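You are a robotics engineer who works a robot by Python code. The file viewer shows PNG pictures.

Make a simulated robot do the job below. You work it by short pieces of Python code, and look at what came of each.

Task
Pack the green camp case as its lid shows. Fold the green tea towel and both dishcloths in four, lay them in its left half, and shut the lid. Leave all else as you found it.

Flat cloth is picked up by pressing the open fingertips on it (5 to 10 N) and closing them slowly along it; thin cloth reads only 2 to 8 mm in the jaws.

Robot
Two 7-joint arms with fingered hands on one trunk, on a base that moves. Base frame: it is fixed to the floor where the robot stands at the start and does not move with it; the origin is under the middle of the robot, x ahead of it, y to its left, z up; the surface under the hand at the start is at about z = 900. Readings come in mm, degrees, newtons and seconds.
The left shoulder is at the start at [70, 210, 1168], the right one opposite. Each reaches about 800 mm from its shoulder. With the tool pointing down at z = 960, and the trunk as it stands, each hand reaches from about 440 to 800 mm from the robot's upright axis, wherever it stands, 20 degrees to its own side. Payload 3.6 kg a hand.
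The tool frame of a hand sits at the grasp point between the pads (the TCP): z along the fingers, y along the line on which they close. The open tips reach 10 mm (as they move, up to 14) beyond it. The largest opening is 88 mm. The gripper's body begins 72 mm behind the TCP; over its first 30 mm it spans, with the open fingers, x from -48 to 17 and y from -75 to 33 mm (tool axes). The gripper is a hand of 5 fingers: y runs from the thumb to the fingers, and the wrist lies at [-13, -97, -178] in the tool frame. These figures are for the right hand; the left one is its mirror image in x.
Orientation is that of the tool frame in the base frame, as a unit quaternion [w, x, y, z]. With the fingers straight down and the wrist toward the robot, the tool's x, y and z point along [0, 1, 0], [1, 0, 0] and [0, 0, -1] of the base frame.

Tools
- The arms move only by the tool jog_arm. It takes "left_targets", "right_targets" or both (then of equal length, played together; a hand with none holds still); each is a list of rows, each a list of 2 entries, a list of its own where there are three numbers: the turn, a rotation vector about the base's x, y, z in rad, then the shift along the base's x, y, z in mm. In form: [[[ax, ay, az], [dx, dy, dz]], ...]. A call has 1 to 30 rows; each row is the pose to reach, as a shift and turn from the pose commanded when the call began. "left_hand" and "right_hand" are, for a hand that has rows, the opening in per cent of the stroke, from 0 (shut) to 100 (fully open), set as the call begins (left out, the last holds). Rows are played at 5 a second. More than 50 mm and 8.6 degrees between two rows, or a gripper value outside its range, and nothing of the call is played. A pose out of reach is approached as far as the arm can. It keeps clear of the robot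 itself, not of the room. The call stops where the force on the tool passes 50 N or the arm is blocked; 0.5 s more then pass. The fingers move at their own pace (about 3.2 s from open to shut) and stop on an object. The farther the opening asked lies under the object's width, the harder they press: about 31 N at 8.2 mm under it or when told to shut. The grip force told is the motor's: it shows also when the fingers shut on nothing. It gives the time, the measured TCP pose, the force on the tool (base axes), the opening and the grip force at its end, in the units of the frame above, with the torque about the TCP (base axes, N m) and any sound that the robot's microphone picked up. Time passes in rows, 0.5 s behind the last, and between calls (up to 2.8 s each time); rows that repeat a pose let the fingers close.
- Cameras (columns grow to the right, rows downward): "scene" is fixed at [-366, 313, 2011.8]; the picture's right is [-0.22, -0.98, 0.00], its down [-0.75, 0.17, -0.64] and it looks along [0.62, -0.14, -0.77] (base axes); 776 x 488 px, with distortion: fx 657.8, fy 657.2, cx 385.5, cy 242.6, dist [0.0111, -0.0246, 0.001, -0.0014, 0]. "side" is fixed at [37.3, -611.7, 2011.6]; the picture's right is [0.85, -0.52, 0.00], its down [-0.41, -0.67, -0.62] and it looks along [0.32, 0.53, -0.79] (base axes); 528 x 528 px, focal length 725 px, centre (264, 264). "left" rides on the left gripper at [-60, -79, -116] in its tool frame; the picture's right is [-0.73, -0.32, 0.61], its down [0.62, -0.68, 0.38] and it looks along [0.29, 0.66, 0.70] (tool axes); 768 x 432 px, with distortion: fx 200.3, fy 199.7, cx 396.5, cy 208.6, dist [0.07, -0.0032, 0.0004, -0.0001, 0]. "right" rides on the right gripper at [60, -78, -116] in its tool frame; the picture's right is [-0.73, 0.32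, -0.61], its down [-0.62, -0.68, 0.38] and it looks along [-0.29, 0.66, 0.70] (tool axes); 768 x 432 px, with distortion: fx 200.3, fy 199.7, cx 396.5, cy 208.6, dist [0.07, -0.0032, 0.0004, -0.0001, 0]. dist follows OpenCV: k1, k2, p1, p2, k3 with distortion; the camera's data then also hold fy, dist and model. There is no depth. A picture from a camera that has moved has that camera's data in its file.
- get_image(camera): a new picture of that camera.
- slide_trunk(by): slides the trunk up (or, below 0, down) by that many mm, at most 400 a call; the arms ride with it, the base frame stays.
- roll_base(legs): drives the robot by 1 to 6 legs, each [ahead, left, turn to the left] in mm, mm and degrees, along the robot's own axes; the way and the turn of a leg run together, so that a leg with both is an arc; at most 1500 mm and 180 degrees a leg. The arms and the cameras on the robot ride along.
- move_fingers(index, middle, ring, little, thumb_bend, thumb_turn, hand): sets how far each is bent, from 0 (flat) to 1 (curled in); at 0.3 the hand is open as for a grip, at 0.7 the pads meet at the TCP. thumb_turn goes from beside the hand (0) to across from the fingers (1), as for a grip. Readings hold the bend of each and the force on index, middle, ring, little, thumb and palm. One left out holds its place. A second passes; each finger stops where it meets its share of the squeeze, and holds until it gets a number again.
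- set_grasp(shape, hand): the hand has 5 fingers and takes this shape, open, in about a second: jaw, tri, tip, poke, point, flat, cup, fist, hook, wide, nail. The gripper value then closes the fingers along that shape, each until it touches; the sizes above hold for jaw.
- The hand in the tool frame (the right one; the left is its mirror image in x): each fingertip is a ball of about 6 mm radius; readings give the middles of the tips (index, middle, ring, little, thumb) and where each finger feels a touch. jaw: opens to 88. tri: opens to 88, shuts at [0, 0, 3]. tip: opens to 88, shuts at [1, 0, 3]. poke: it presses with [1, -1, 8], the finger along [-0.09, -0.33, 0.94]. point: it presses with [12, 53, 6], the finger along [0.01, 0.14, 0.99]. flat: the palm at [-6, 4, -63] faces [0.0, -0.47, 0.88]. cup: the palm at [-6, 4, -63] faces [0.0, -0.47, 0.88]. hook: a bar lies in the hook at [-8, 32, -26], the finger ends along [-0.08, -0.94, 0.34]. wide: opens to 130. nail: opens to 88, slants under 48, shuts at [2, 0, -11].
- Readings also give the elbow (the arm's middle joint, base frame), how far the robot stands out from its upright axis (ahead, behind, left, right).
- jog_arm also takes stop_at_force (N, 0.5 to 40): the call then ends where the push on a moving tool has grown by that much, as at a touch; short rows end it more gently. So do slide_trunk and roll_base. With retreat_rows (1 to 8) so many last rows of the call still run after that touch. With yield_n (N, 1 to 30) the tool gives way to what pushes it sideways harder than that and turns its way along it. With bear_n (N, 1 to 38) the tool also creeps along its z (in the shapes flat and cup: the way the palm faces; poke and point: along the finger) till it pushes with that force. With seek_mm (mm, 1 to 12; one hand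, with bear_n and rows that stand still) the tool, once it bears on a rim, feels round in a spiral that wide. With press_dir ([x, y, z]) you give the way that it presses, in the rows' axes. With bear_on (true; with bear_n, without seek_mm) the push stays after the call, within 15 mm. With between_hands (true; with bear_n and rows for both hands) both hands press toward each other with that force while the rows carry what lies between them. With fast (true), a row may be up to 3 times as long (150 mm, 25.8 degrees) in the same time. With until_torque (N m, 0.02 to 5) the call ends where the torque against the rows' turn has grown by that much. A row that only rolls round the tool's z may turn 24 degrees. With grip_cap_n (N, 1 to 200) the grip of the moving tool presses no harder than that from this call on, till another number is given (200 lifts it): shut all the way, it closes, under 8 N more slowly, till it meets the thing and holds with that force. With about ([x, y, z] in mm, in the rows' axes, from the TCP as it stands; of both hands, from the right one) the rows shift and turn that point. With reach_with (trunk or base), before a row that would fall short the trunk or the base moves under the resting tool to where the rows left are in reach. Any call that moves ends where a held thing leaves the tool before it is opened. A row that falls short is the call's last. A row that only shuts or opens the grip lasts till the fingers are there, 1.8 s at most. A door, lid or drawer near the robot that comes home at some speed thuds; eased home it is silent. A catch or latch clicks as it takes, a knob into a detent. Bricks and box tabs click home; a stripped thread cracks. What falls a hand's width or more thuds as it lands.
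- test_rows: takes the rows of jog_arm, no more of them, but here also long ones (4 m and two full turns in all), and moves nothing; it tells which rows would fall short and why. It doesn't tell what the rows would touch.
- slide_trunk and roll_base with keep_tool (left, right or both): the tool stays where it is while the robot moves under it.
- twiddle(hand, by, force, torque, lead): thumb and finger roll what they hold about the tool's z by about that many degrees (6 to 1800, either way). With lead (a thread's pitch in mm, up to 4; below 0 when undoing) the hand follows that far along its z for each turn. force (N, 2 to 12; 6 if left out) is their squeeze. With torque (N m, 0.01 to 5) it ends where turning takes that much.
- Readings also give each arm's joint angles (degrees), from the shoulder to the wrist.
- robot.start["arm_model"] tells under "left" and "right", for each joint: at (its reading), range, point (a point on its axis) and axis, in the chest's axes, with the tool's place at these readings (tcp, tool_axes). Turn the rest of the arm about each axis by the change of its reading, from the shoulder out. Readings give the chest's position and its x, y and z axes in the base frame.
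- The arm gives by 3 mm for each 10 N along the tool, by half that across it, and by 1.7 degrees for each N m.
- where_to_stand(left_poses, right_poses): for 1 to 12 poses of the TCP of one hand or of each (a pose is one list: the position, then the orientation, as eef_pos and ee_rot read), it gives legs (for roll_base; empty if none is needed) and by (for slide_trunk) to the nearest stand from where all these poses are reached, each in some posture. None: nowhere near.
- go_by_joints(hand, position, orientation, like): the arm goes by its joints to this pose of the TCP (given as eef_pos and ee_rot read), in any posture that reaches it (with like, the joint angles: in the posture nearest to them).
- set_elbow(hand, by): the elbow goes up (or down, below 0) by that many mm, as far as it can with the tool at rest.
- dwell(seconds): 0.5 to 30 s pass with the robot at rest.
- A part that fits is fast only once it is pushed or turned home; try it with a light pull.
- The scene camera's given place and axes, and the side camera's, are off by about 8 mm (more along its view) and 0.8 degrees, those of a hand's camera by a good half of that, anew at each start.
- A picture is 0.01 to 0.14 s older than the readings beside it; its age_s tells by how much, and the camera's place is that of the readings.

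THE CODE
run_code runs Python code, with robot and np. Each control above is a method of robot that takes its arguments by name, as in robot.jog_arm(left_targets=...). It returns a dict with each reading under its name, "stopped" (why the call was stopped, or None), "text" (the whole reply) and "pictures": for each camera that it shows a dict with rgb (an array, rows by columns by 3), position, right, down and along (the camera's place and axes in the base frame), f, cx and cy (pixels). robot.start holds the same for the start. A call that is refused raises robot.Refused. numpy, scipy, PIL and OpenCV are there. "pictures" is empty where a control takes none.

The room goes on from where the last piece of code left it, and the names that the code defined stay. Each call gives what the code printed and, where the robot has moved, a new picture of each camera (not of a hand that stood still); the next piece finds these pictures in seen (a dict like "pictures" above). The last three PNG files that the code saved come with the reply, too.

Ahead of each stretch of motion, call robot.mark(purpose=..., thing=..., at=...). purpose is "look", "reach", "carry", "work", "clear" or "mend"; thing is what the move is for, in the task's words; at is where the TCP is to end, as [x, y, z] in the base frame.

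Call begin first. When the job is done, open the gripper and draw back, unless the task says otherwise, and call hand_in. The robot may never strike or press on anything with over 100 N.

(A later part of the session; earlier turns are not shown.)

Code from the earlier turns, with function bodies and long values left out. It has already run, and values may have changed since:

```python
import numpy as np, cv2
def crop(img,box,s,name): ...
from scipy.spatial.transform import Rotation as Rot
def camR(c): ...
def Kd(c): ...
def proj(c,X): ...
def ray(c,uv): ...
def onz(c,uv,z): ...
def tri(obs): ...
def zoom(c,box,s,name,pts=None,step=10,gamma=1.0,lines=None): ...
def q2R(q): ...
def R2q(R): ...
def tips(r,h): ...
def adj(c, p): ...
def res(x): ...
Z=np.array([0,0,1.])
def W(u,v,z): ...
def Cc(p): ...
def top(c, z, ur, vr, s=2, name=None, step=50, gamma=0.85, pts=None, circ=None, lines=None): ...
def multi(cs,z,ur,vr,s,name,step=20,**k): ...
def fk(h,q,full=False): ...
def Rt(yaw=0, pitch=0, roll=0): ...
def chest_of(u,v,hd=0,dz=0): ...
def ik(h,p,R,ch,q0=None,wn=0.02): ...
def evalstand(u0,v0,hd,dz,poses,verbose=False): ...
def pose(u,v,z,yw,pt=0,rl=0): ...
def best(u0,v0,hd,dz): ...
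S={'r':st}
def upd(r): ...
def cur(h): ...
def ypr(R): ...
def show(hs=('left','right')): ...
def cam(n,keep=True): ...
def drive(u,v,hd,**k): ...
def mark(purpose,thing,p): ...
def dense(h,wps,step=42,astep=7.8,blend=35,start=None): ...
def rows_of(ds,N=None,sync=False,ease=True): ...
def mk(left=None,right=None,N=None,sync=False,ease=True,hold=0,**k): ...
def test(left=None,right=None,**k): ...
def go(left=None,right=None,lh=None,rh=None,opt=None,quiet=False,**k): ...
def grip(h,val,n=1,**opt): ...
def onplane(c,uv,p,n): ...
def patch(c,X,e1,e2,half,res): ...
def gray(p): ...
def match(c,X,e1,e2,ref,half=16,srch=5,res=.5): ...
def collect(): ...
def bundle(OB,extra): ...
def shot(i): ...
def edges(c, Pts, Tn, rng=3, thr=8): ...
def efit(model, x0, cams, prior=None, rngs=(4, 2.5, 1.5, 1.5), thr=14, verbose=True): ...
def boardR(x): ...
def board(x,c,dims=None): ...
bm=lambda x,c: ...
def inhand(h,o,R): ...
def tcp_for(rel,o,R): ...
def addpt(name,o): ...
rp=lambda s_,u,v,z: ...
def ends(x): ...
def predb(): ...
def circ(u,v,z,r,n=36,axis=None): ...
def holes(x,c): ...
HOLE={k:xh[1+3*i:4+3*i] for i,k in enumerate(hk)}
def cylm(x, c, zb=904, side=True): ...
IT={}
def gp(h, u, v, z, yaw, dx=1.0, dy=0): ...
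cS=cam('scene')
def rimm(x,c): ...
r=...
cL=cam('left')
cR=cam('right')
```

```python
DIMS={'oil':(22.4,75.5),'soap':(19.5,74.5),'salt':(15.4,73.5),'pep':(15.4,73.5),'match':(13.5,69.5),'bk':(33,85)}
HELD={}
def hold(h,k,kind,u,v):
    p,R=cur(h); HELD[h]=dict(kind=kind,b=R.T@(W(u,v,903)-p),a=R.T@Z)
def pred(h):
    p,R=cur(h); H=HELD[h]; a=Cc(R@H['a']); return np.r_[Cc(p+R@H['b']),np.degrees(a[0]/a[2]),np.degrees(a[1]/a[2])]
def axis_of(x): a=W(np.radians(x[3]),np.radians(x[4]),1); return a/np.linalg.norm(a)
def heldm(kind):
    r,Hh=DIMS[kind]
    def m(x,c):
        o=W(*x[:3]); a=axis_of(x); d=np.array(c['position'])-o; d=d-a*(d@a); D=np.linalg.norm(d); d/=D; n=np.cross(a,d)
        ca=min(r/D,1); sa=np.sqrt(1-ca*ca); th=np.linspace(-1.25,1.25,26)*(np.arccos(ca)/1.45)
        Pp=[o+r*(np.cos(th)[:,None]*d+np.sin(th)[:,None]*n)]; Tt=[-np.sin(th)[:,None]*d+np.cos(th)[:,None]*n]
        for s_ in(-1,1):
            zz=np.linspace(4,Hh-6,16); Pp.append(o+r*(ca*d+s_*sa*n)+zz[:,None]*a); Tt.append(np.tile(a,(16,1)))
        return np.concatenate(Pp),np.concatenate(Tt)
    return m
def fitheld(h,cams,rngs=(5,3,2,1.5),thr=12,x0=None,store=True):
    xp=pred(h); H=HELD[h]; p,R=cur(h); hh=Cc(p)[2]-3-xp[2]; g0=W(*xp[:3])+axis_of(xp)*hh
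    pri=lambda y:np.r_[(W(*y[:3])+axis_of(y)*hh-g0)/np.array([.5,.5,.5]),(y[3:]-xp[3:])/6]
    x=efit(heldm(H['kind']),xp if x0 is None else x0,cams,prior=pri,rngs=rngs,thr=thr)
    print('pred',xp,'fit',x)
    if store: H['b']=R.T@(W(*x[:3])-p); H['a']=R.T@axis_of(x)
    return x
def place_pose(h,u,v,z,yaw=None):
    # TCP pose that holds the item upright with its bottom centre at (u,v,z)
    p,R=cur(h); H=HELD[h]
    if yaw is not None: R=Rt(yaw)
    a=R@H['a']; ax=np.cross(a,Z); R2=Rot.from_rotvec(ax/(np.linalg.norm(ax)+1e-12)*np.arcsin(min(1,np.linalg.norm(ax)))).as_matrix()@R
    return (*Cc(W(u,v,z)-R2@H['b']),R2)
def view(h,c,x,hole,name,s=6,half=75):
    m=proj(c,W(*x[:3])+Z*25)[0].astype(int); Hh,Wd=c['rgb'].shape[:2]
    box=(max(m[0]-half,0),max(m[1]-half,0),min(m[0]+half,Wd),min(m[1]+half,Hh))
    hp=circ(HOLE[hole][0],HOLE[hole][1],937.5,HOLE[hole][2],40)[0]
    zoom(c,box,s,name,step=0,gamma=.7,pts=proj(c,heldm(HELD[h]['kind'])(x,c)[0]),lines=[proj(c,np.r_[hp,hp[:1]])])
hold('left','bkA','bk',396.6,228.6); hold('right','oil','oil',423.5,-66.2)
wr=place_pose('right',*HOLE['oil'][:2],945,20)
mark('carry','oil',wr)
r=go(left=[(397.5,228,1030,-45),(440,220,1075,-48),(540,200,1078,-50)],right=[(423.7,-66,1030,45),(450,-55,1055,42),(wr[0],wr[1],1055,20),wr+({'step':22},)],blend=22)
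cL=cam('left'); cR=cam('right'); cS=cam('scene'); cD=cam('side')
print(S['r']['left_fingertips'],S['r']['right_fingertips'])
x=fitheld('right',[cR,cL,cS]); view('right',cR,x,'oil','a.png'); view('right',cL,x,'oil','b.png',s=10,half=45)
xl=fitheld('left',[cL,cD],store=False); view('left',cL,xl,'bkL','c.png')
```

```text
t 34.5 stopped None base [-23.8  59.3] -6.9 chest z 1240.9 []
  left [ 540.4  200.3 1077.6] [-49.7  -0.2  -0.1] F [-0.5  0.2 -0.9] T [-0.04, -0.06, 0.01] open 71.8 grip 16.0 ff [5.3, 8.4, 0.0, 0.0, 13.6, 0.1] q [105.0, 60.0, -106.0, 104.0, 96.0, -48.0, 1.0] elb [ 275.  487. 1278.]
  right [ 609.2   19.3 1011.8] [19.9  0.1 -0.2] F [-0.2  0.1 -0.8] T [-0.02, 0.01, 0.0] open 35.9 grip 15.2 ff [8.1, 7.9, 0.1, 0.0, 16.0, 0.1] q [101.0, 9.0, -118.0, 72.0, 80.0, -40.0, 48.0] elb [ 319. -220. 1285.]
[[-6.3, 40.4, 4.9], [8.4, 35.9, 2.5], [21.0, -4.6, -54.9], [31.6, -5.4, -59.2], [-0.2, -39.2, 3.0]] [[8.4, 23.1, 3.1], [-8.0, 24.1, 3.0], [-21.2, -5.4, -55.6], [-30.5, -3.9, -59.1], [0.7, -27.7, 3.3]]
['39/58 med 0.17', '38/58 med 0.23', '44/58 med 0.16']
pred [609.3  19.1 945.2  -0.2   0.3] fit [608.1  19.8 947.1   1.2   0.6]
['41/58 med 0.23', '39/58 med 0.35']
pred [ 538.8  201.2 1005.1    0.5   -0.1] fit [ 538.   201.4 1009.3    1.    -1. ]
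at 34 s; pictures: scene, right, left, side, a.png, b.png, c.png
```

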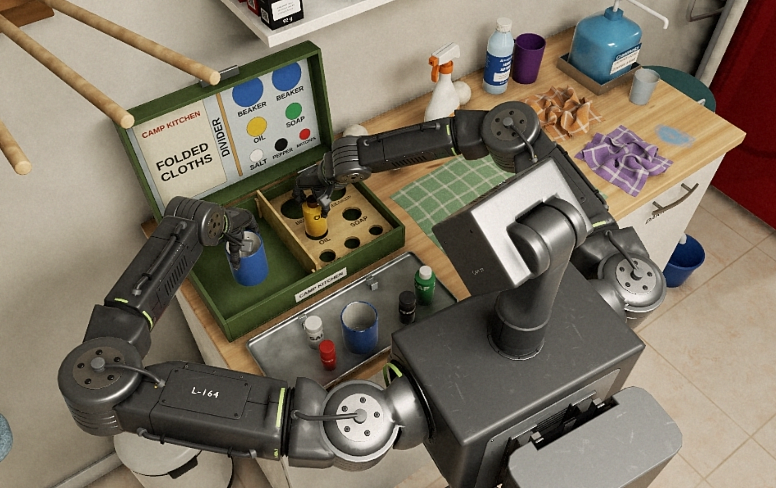

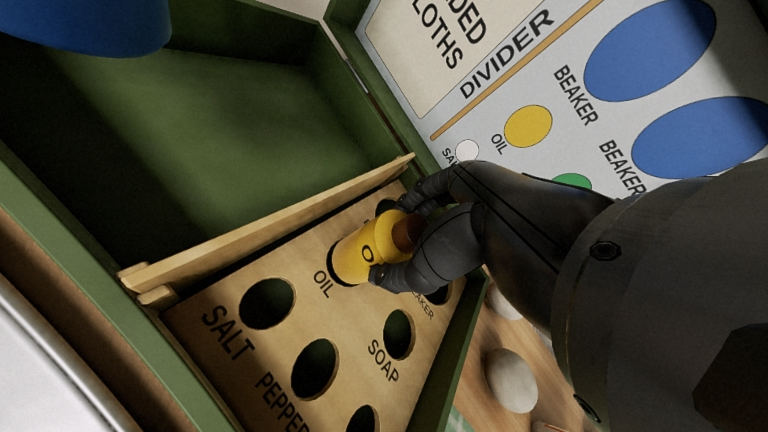

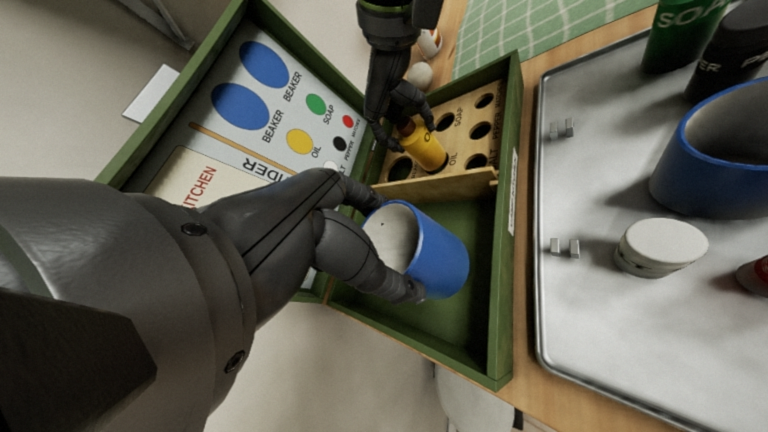

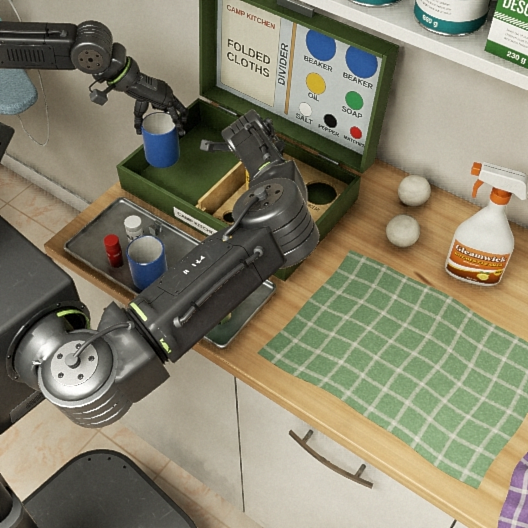

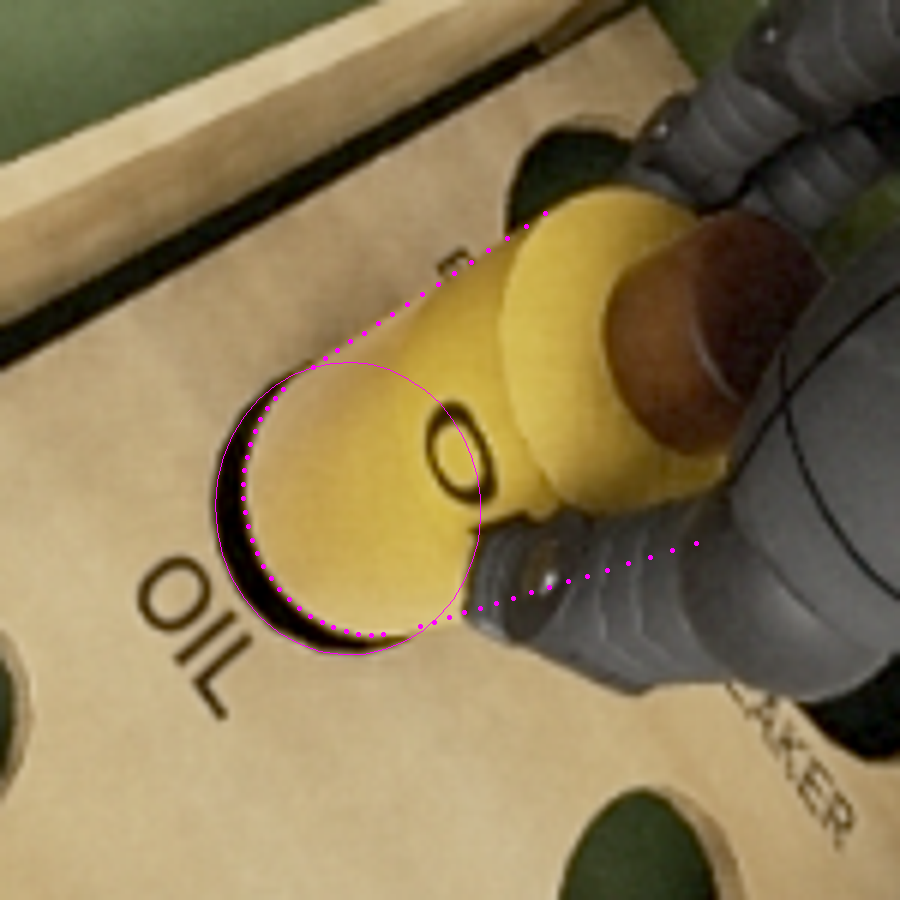

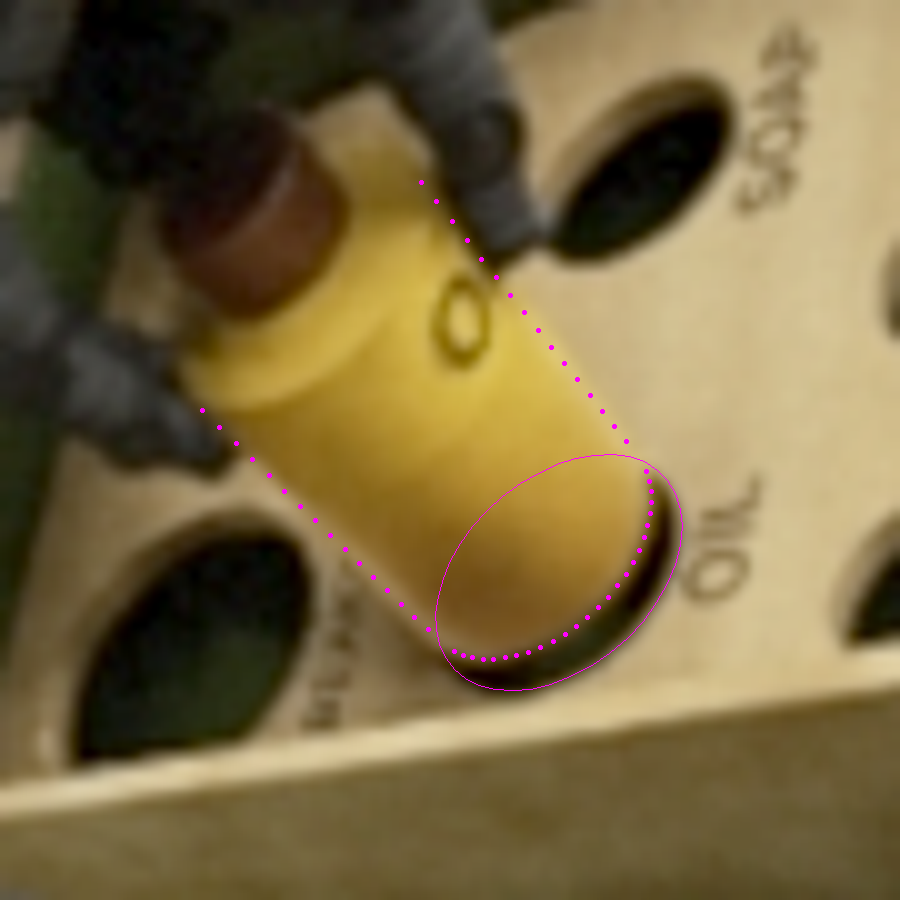

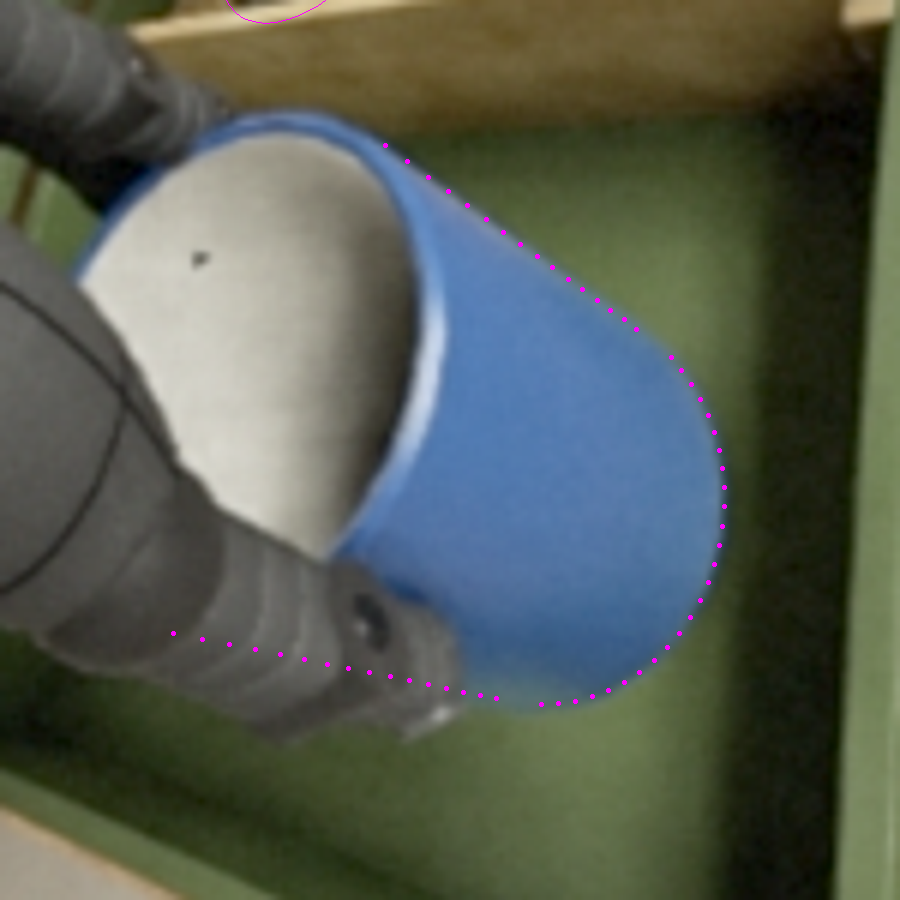

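```python
def insert(h,hole,zend=905,force=4,z1=942):
    a=place_pose(h,*HOLE[hole][:2],z1); b=place_pose(h,*HOLE[hole][:2],zend)
    r=go(**{h:[a+({'step':3},),b+({'step':5},)]},blend=.5,opt=dict(stop_at_force=force))
    print('bottom',pred(h),S['r'][h+'_fingertips']); return r
mark('carry','oil',place_pose('right',*HOLE['oil'][:2],909))
r=insert('right','oil')
```

```text
t 37.3 stopped stopped in row 11 (right hand): the force on the tool changed by as much as was asked; the commanded pose now lies on the row's line, as far along as the tool got base [-23.8  59.3] -6.9 chest z 1241.2 []
  right [608.8  18.  973.8] [19.9  1.1 -0. ] F [ 0.3 -0.1  1.4] T [-0.02, 0.06, 0.01] open 36.3 grip 15.8 ff [8.9, 9.0, 0.0, 0.0, 16.3, 0.1] q [95.0, 10.0, -116.0, 72.0, 72.0, -38.0, 51.0] elb [ 322. -223. 1255.]
bottom [608.7  19.2 909.1   0.3   0.1] [[6.7, 24.3, 3.3], [-8.0, 24.1, 3.0], [-20.6, -3.5, -54.1], [-30.5, -3.9, -59.1], [0.7, -27.7, 3.3]]
at 37 s; pictures: scene, right, side
```

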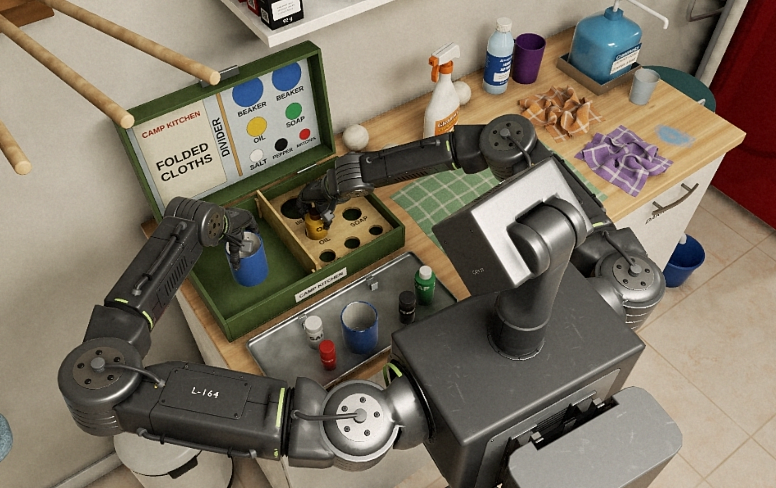

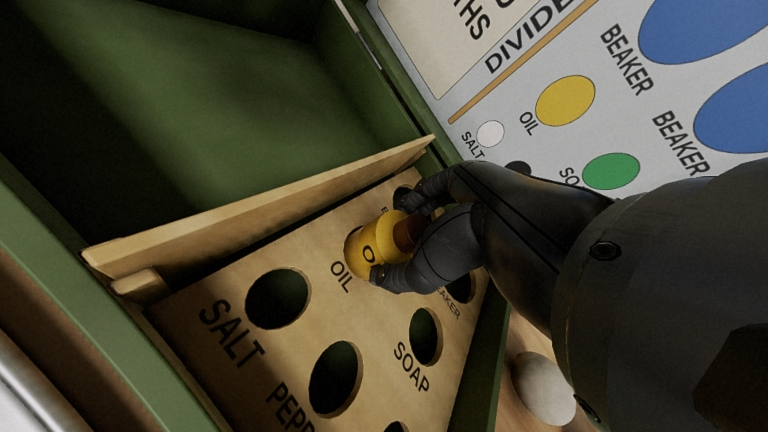

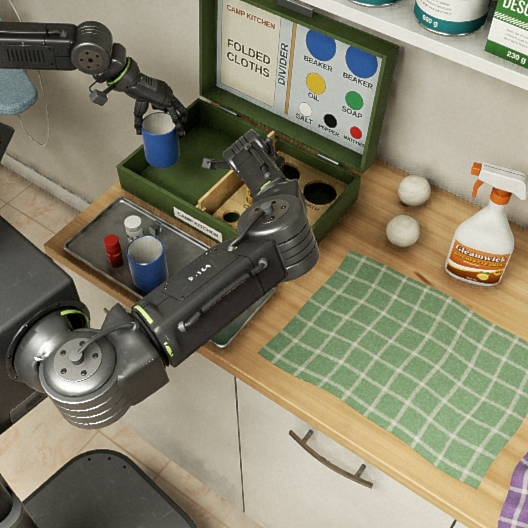

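```python
def spheres(h,p,R,op,held=True):
    t=op/2+6
    A=np.array([(7,t,3,6),(-7,t,3,6),(7,t+8,-17,8),(-7,t+8,-17,8),(4,20+.2*t,-45,11),(-10,20+.2*t,-45,11),(-23,18,-32,9),(-35,15,-40,9),(0,-t,2,6),(0,-t-4,-18,9),(0,-25-.4*t,-45,15),(-14,-5,-72,30),(-14,-40,-102,34),(-13,-70,-140,40),(-13,-97,-178,46),(60,-78,-128,22)],float)
    if h=='left': A[:,0]*=-1
    out=np.c_[Cc(p+A[:,:3]@R.T),A[:,3]]
    return out
OBJ={'div':('box',(499,745),(77,84),986),'wF':('box',(491,499),(-129,289),967),'wB':('box',(747,756),(-129,289),967),'wR':('box',(491,756),(-129,-120),967),'wL':('box',(491,756),(281,289),967),
     'lidR':('box',(762,830),(-129,-120),1235),'lidL':('box',(762,830),(281,289),1235),'lid':('box',(806,850),(-129,289),1235),
     'oil':('cyl',(609,19),22.4,983),'oilcap':('cyl',(609,19),12.6,1002),'soap':('cyl',(356.5,-76.5),19.5,978),'soapcap':('cyl',(356.5,-76.5),12,998),'pep':('cyl',(338.5,-19.5),15.5,977),'bkB':('cyl',(349,83),33,988),'salt':('cyl',(392.4,156.4),15.5,977),'match':('cyl',(338,161.5),13.7,973),
     'spray':('cyl',(728,-410),52,1150),'ball2':('cyl',(711,-255),30,962),'ball1':('cyl',(817,-221),30,962)}
def sd(o,q):
    if o[0]=='box': du=np.maximum(o[1][0]-q[:,0],q[:,0]-o[1][1]); dv=np.maximum(o[2][0]-q[:,1],q[:,1]-o[2][1]); dh=np.hypot(np.maximum(du,0),np.maximum(dv,0))+np.minimum(np.maximum(du,dv),0)
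    else: dh=np.hypot(q[:,0]-o[1][0],q[:,1]-o[1][1])-o[2]
    dz=q[:,2]-o[3]; return np.hypot(np.maximum(dh,0),np.maximum(dz,0))+np.minimum(np.maximum(dh,dz),0)
def clear(left=None,right=None,ol=None,orr=None,lim=15,**k):
    a=mk(left,right,**k); N=len(list(a.values())[0]); m={}; tr={}
    for h,op in (('left',ol),('right',orr)):
        p0,R0=cur(h); op=S['r'][h+'_opening'] if op is None else op; rows=[[[0,0,0],[0,0,0]]]+a.get(h+'_targets',[[[0,0,0],[0,0,0]]]*N); A=np.array(rows,float); tr[h]=[]
        for t in np.arange(0,N+.01,.25):
            i=min(int(t),N-1); x=A[i]+(A[i+1]-A[i])*(t-i); p=p0+x[1]; R=Rot.from_rotvec(x[0]).as_matrix()@R0; s_=spheres(h,p,R,op)
            if h in HELD:
                r_,Hh=DIMS[HELD[h]['kind']]; b=Cc(p+R@HELD[h]['b']); an=np.linspace(0,2*np.pi,16,endpoint=False)
                s_=np.r_[s_,np.array([(b[0]+r_*np.cos(x_),b[1]+r_*np.sin(x_),b[2]+dz,0) for x_ in an for dz in(0,35,70)])]
            tr[h].append(s_)
            if h+'_targets' in a:
                for n,o in OBJ.items():
                    d=sd(o,s_[:,:3])-s_[:,3]; j=d.argmin()
                    if d[j]<m.get((h,n),(lim,))[0]: m[(h,n)]=(round(d[j],1),t,int(j))
    hh=min((np.linalg.norm(a_[:,None,:3]-b[None,:,:3],axis=2)-a_[:,None,3]-b[None,:,3]).min() for a_,b in zip(tr['left'],tr['right']))
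    print(N,'rows; hands apart',round(hh),{k:tuple(float(x) for x in v) for k,v in m.items()}); print(robot.test_rows(**a)['text'].split('\n')[0][:400])
mark('clear','oil',(609,19,1035))
r=grip('right',68); del HELD['right']
xl=fitheld('left',[cam('left'),cam('side'),cam('scene')])
wl=place_pose('left',*HOLE['bkL'][:2],948,-30); print(np.array(wl[:3]),ypr(wl[3]))
PL=[(630,195,1075,-45,{'step':22}),(693,130,1070,-35),(wl[0],wl[1],1062,-30),wl+({'step':20},)]
PR=[(609,18,1032,20),(480,-60,1055,45),(356.5,-76.5,1045,58),(356.5,-76.5,1015,58,{'step':22})]
clear(PL,PR,blend=20)
```

```text
t 38.9 stopped None base [-23.8  59.3] -6.9 chest z 1241.3 []
  right [608.6  17.9 973.6] [19.9  1.1 -0. ] F [ 0.  -0.2  0.4] T [0.0, 0.03, 0.02] open 61.2 grip 0.0 ff [0.0, 0.0, 0.0, 0.0, 0.0, 0.0] q [95.0, 10.0, -116.0, 72.0, 72.0, -38.0, 51.0] elb [ 322. -224. 1255.]
['41/58 med 0.26', '40/58 med 0.39', '45/58 med 0.23']
pred [ 538.7  201.6 1004.7    0.5   -0.1] fit [ 538.1  202.  1008.3    0.8   -1.2]
[ 696.7   19.4 1016.9] [-30.    1.2  -0.3]
13 rows; hands apart 94 {('left', 'div'): (6.7, 9.5, 28.0), ('right', 'oil'): (8.0, 0.0, 0.0), ('right', 'oilcap'): (8.0, 0.0, 6.0)}
every row is in reach
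at 39 s; pictures: scene, right, side
```

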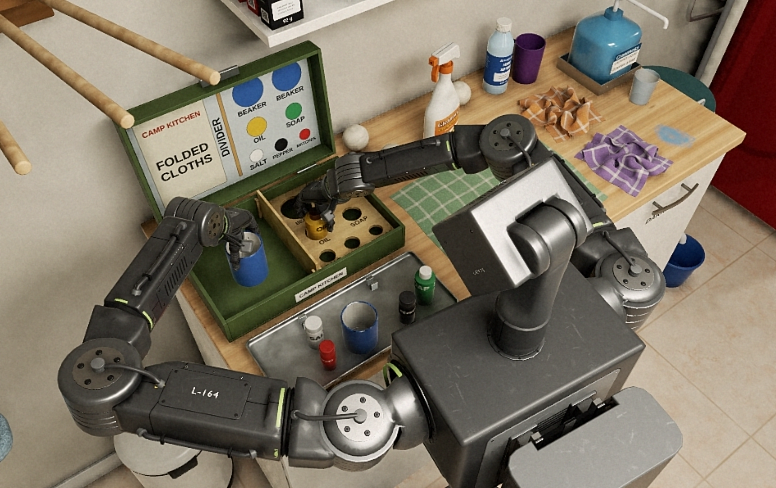

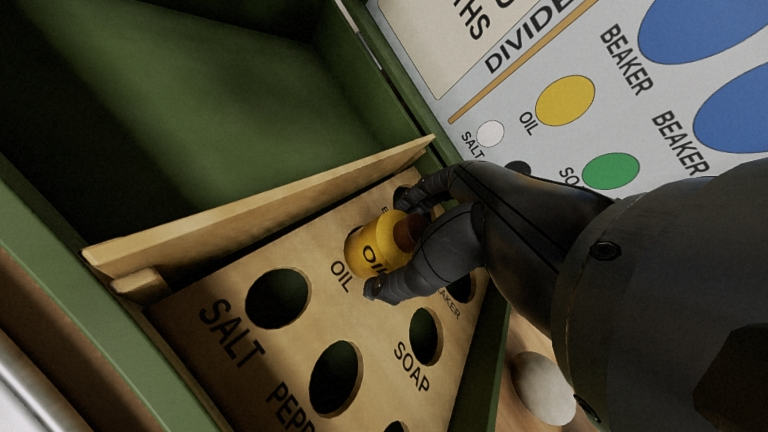

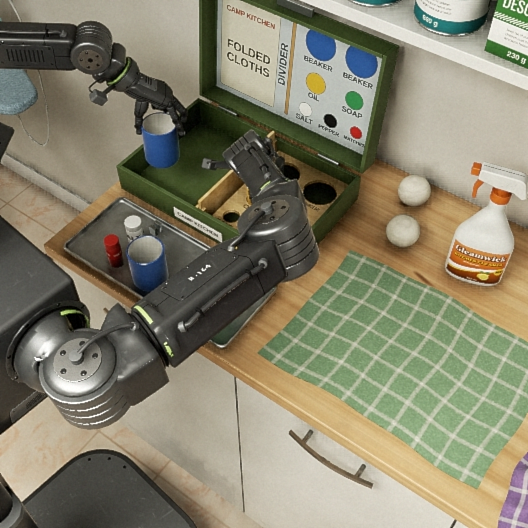

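```python
PL=[(630,195,1080,-45,{'step':22}),(693,130,1080,-35),(wl[0],wl[1],1074,-30),wl+({'step':20},)]
mark('carry','beaker',wl)
r=go(PL,PR,blend=20,rh=64)
cL=cam('left'); cR=cam('right'); cS=cam('scene'); cD=cam('side')
x=fitheld('left',[cL,cR,cS,cD]); view('left',cL,x,'bkL','a.png'); view('left',cD,x,'bkL','b.png',s=10,half=45)
print(efit(lambda x,c:cylm(x,c,975),IT['soapcap'],[cR],prior=lambda y:np.array([y[2]-997.7,y[3]-11.7])/.1), HOLE['bkL'])
```

```text
t 42.8 stopped None base [-23.8  59.3] -6.9 chest z 1242.8 []
  left [ 696.3   18.3 1017. ] [-30.1   1.3  -0.2] F [-0.4  0.1 -0.5] T [0.0, -0.04, 0.0] open 72.5 grip 15.7 ff [5.8, 8.6, 0.0, 0.1, 14.0, 0.1] q [92.0, 11.0, -108.0, 48.0, 93.0, -41.0, 18.0] elb [ 379.  252. 1246.]
  right [ 356.3  -77.6 1015.3] [58.1  0.2  0.2] F [-0.5  0.2  0.4] T [-0.05, -0.05, -0.03] open 57.7 grip 0.1 ff [0.0, 0.1, 0.1, 0.1, 0.0, 0.1] q [105.0, 54.0, -118.0, 132.0, 75.0, -36.0, 18.0] elb [ 187. -416. 1283.]
['29/58 med 0.41', '3/58 med 0.20', '32/58 med 0.58', '39/58 med 0.29']
pred [695.4  17.8 948.1  -0.1  -0. ] fit [700.7  20.1 933.6  -2.8  -2.3]
['46/46 med 0.08']
[356.7 -76.6 997.7  11.9] [695.6  18.8  34.7]
at 43 s; pictures: scene, right, left, side, a.png, b.png
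```

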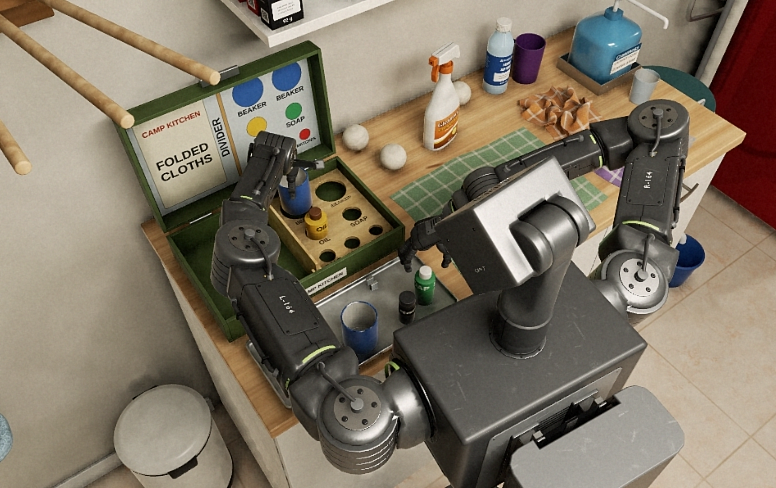

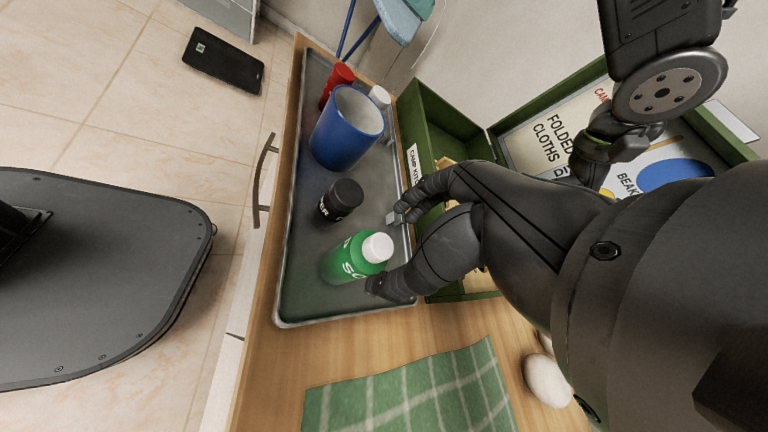

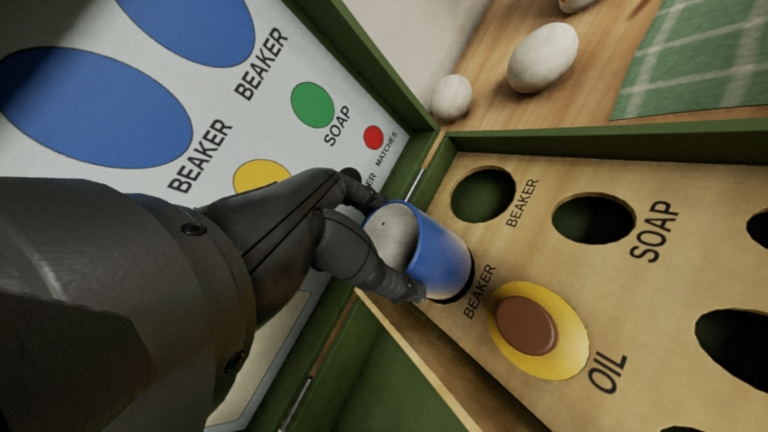

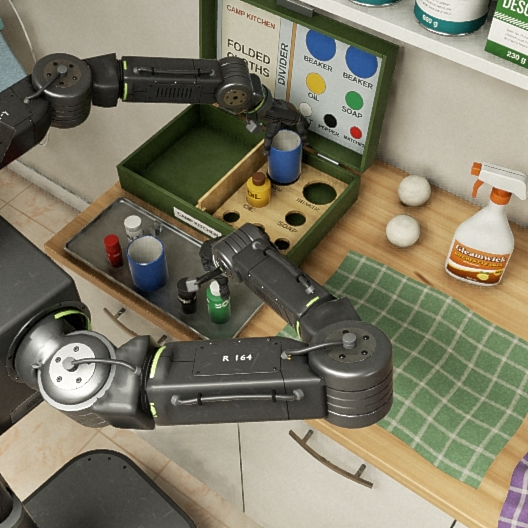

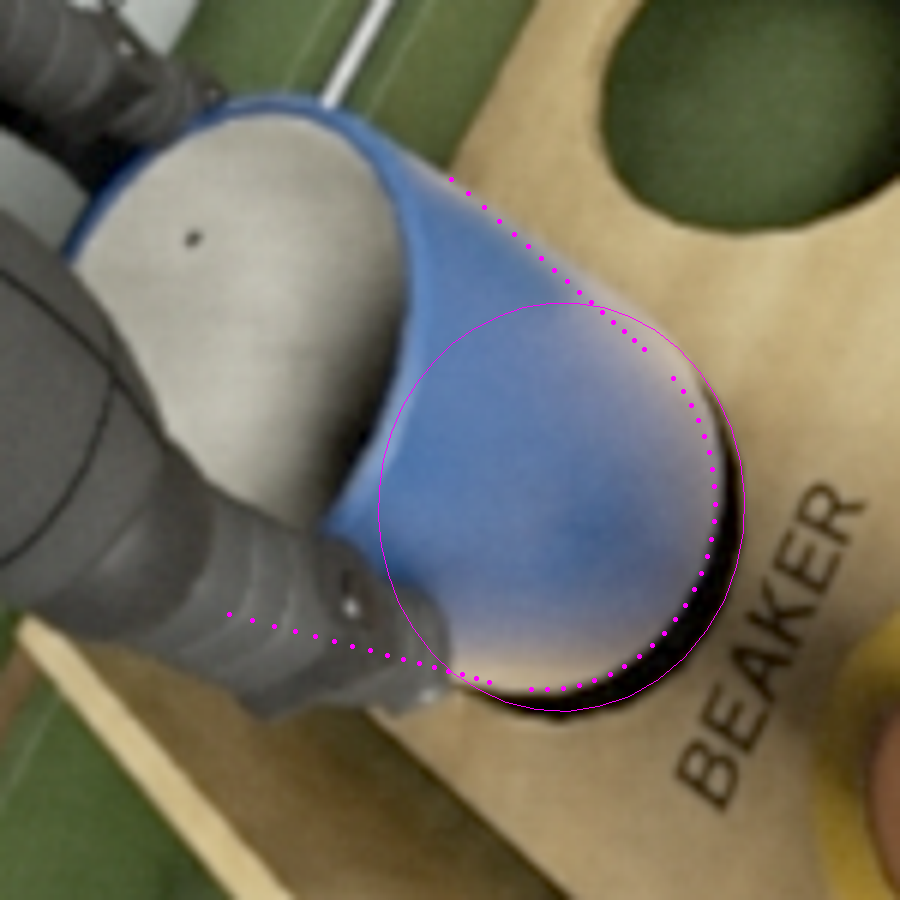

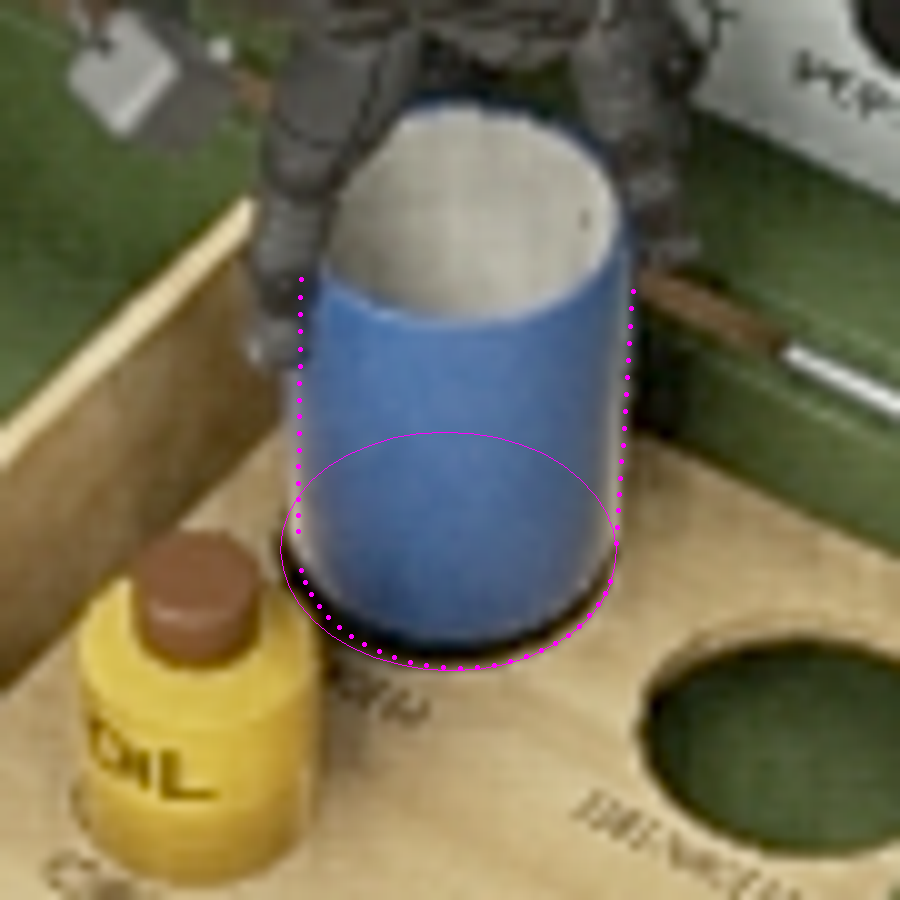

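```python
def setheld(h,x):
    p,R=cur(h); HELD[h]['b']=R.T@(W(*x[:3])-p); HELD[h]['a']=R.T@axis_of(x)
setheld('left',np.array([695.4,17.8,948.1,-.1,0]))
x=fitheld('left',[cL,cD,cS],rngs=(1.5,1.2,1.2),store=False)
def holefit(k,cams):
    x=efit(lambda y,c:(lambda p,t,m:(p[m],t[m]))(*circ(y[0],y[1],937.5,HOLE[k][2],60),((circ(*HOLE[k][:2],937.5,1,60)[0]-W(*HOLE[k][:2],937.5))@((np.array(c['position'])-W(*HOLE[k][:2],937.5))*[1,1,0]))>0),HOLE[k][:2],cams,rngs=(1.5,1.2),thr=40); print('hole',k,HOLE[k],'seen',x); return x
holefit('bkL',[cL]); holefit('bkR',[cL]); holefit('soap',[cL])
```

```text
['38/58 med 0.24', '36/58 med 0.18', '44/58 med 0.27']
pred [695.4  17.8 948.1  -0.1   0. ] fit [695.2  18.2 944.8   2.7  -0.8]
['16/30 med 0.12']
hole bkL [695.6  18.8  34.7] seen [695.3  20.1]
['30/30 med 0.13']
hole bkR [695.4 -71.   34.8] seen [695.5 -69.8]
['24/30 med 0.11']
hole soap [608.6 -71.   21. ] seen [608.4 -69.7]
at 43 s; pictures: none, as the robot has not moved
```

```python
def both(La,Ra,lh=None,rh=None,**opt):
    n=max(len(La),len(Ra)); a=dict(left_targets=La+[La[-1]]*(n-len(La)),right_targets=Ra+[Ra[-1]]*(n-len(Ra)))
    if lh is not None: a['left_hand']=float(lh)
    if rh is not None: a['right_hand']=float(rh)
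    r=upd(robot.jog_arm(**a,**opt)); show(); return r
def rws(h,wps,**k): return mk(**{h:wps},**k)[h+'_targets']
def insrows(h,uv,zend=904,z1=942):
    return rws(h,[place_pose(h,*uv,z1)+({'step':3},),place_pose(h,*uv,zend)+({'step':5},)],blend=.5)
STILL=[[[0,0,0],[0,0,0]]]
r=both(insrows('left',(695.5,19.6),zend=906,z1=945),rws('right',[gp('right',356.6,-76.6,970,58,0)],step=5.6),stop_at_force=4)
print(pred('left'))
```

```text
t 45.7 stopped stopped in row 11 (left hand): the force on the tool changed by as much as was asked; the commanded pose now lies on the row's line, as far along as the tool got base [-23.8  59.3] -6.9 chest z 1242.8 []
  left [696.2  19.9 980.6] [-30.1   1.2  -0.2] F [-0.6 -0.4  0.2] T [0.03, -0.09, 0.02] open 72.2 grip 16.2 ff [5.7, 8.4, 0.0, 0.0, 13.6, 0.0] q [88.0, 10.0, -108.0, 45.0, 91.0, -38.0, 17.0] elb [ 379.  246. 1223.]
  right [356.7 -76.8 970.8] [58.1  0.2 -0.2] F [-0.5  0.1 -0.3] T [-0.0, -0.06, -0.03] open 57.7 grip 0.1 ff [0.0, 0.1, 0.1, 0.0, 0.0, 0.0] q [98.0, 53.0, -119.0, 130.0, 64.0, -34.0, 22.0] elb [ 197. -412. 1256.]
[695.2  19.5 911.7  -0.1  -0.1]
at 46 s; pictures: scene, right, left, side
```

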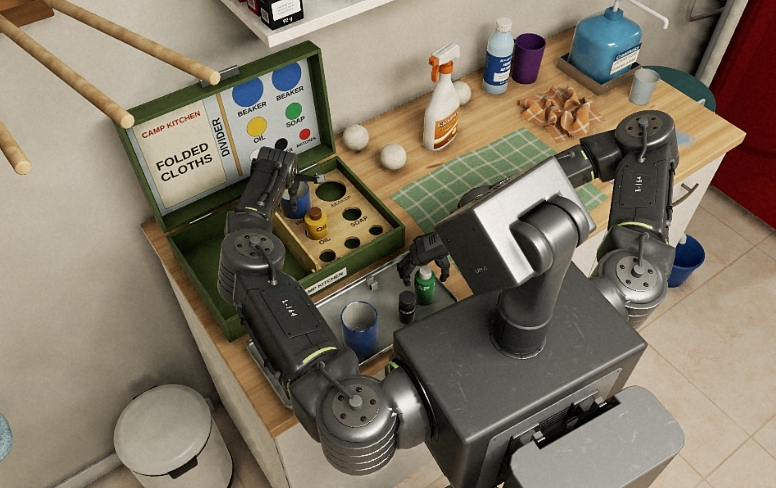

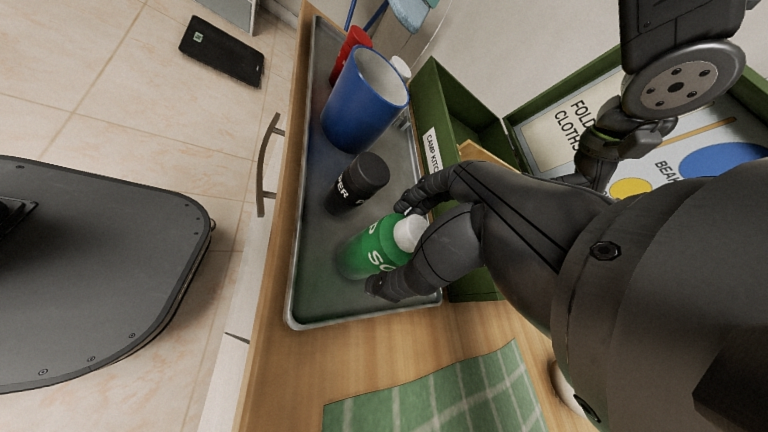

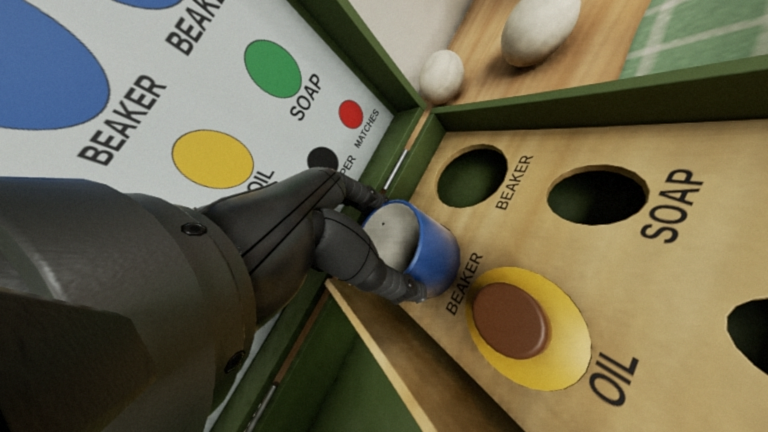

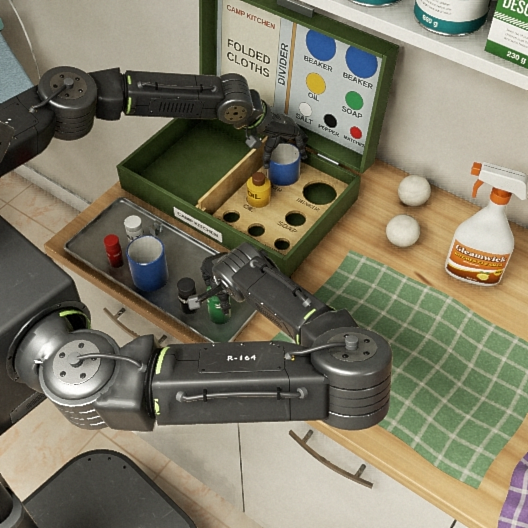

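```python
r=both(STILL*2,STILL*2,lh=100,rh=0,grip_cap_n=16); del HELD['left']
print(S['r']['right_fingertips'])
hold('right','soap','soap',356.6,-76.6)
OBJ['bkL']=('cyl',(695.6,19),33,993); del OBJ['soap'],OBJ['soapcap']
wr=place_pose('right',*HOLE['soap'][:2],946,20)
PR=[(356.7,-76.8,1030,58),(400,-78,1058,52),(wr[0],wr[1],1058,20),wr+({'step':22},)]
PL=[(696,20,1040,-30),(620,120,1065,-40),(392.4,156.4,1050,-60),(392.4,156.4,1003,-60,{'step':25})]
clear(PL,PR,blend=20,ol=86)
```

```text
t 47.9 stopped None base [-23.8  59.3] -6.9 chest z 1242.8 []
  left [696.4  19.9 980.4] [-30.1   1.2  -0.3] F [-0.3 -0.1 -0.1] T [0.0, -0.02, 0.0] open 81.1 grip 0.0 ff [0.0, 0.0, 0.0, 0.1, 0.1, 0.0] q [88.0, 10.0, -108.0, 45.0, 91.0, -38.0, 17.0] elb [ 379.  247. 1223.]
  right [356.6 -76.7 970.8] [58.1  0.2 -0.2] F [ 0.   0.1 -0.5] T [0.01, -0.0, 0.01] open 32.0 grip 13.7 ff [6.1, 5.2, 0.0, 0.0, 12.0, 0.0] q [98.0, 53.0, -119.0, 130.0, 64.0, -34.0, 22.0] elb [ 197. -412. 1256.]
[[8.2, 21.2, 3.2], [-8.1, 20.0, 2.6], [-20.8, -5.8, -52.4], [-29.9, -5.6, -57.0], [0.8, -26.2, 2.9]]
13 rows; hands apart 124 {('left', 'wB'): (6.3, 0.0, 1.0), ('left', 'bkL'): (9.7, 0.0, 8.0)}
every row is in reach
at 48 s; pictures: scene, right, left, side
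```

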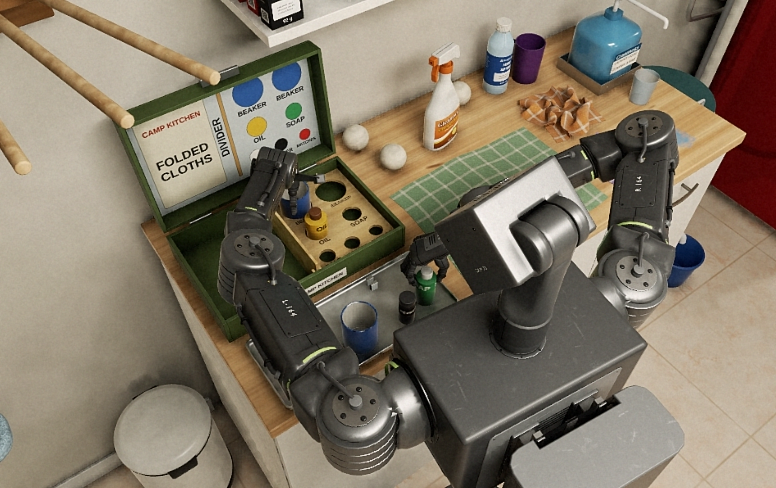

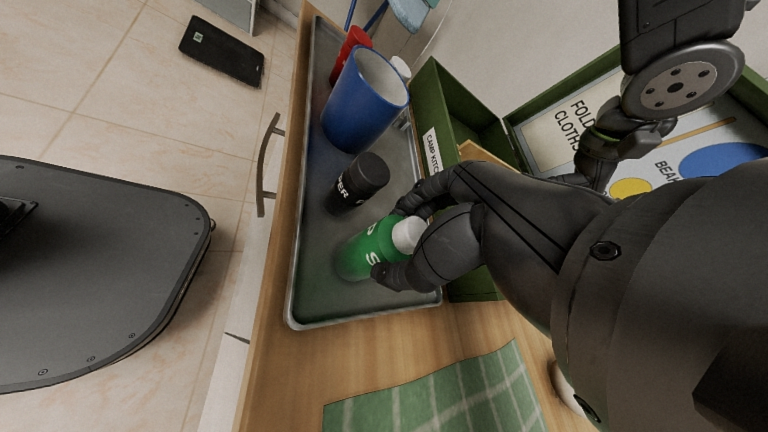

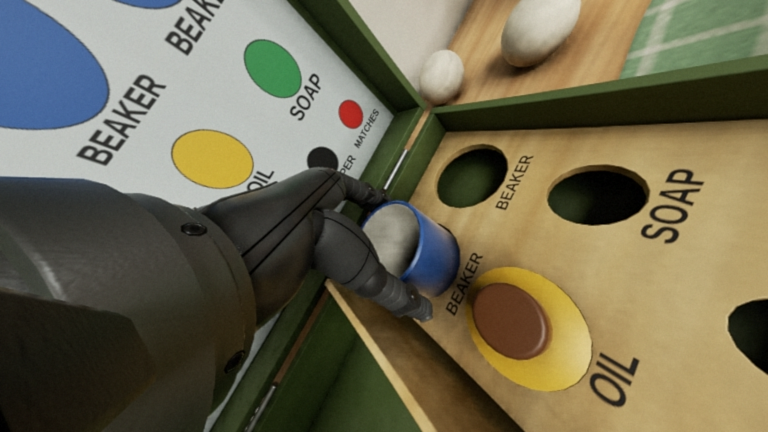

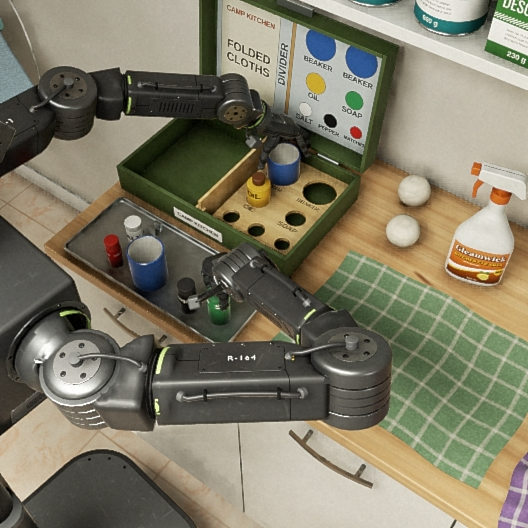

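```python
mark('carry','soap',wr)
r=go(PL,PR,blend=20)
cL=cam('left'); cR=cam('right'); cS=cam('scene'); cD=cam('side')
print(S['r']['right_fingertips'],S['r']['right_finger forces'])
x=fitheld('right',[cR,cL,cS],rngs=(2.5,1.5,1.2),store=False); view('right',cR,x,'soap','a.png'); view('right',cL,x,'soap','b.png',s=10,half=45)
holefit('soap',[cR]); holefit('match',[cR]); holefit('pep',[cR])
print(efit(cylm,IT['salt'],[cL,cS],prior=lambda y:np.array([y[2]-977,y[3]-15.6])/.1))
```

```text
t 52.2 stopped None base [-23.8  59.3] -6.9 chest z 1242.4 []
  left [ 393.1  156.7 1003.1] [-59.8  -0.1  -0.1] F [-0.3  0.5  0.5] T [-0.02, -0.02, 0.01] open 81.1 grip 0.1 ff [0.1, 0.1, 0.0, 0.0, 0.0, 0.0] q [101.0, 67.0, -116.0, 134.0, 68.0, -40.0, 22.0] elb [ 249.  509. 1259.]
  right [ 608.6  -71.1 1013.9] [20.  -0.  -0.3] F [ 0.1 -0.2 -1.2] T [0.04, 0.01, 0.02] open 30.4 grip 15.8 ff [8.0, 7.6, 0.0, 0.0, 15.8, 0.1] q [99.0, 23.0, -114.0, 78.0, 80.0, -40.0, 38.0] elb [ 298. -290. 1276.]
[[8.2, 21.2, 3.2], [-6.8, 20.0, 2.8], [-21.5, -3.2, -55.0], [-30.5, -5.2, -59.1], [1.5, -26.0, 1.7]] [8.0, 7.6, 0.0, 0.0, 15.8, 0.1]
['44/58 med 0.13', '34/58 med 0.23', '41/58 med 0.17']
pred [608.4 -71.2 946.1   0.2   0.1] fit [606.2 -69.9 947.8   3.4  -0.1]
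['27/30 med 0.11']
hole soap [608.6 -71.   21. ] seen [608.5 -70.2]
['30/30 med 0.06']
hole match [539.5 -87.   15.2] seen [539.7 -86. ]
['30/30 med 0.10']
hole pep [539.7 -26.   17.2] seen [539.9 -25.3]
['29/46 med 0.17', '29/46 med 0.34']
[392.7 155.8 977.   15.6]
at 53 s; pictures: scene, right, left, side, a.png, b.png
```

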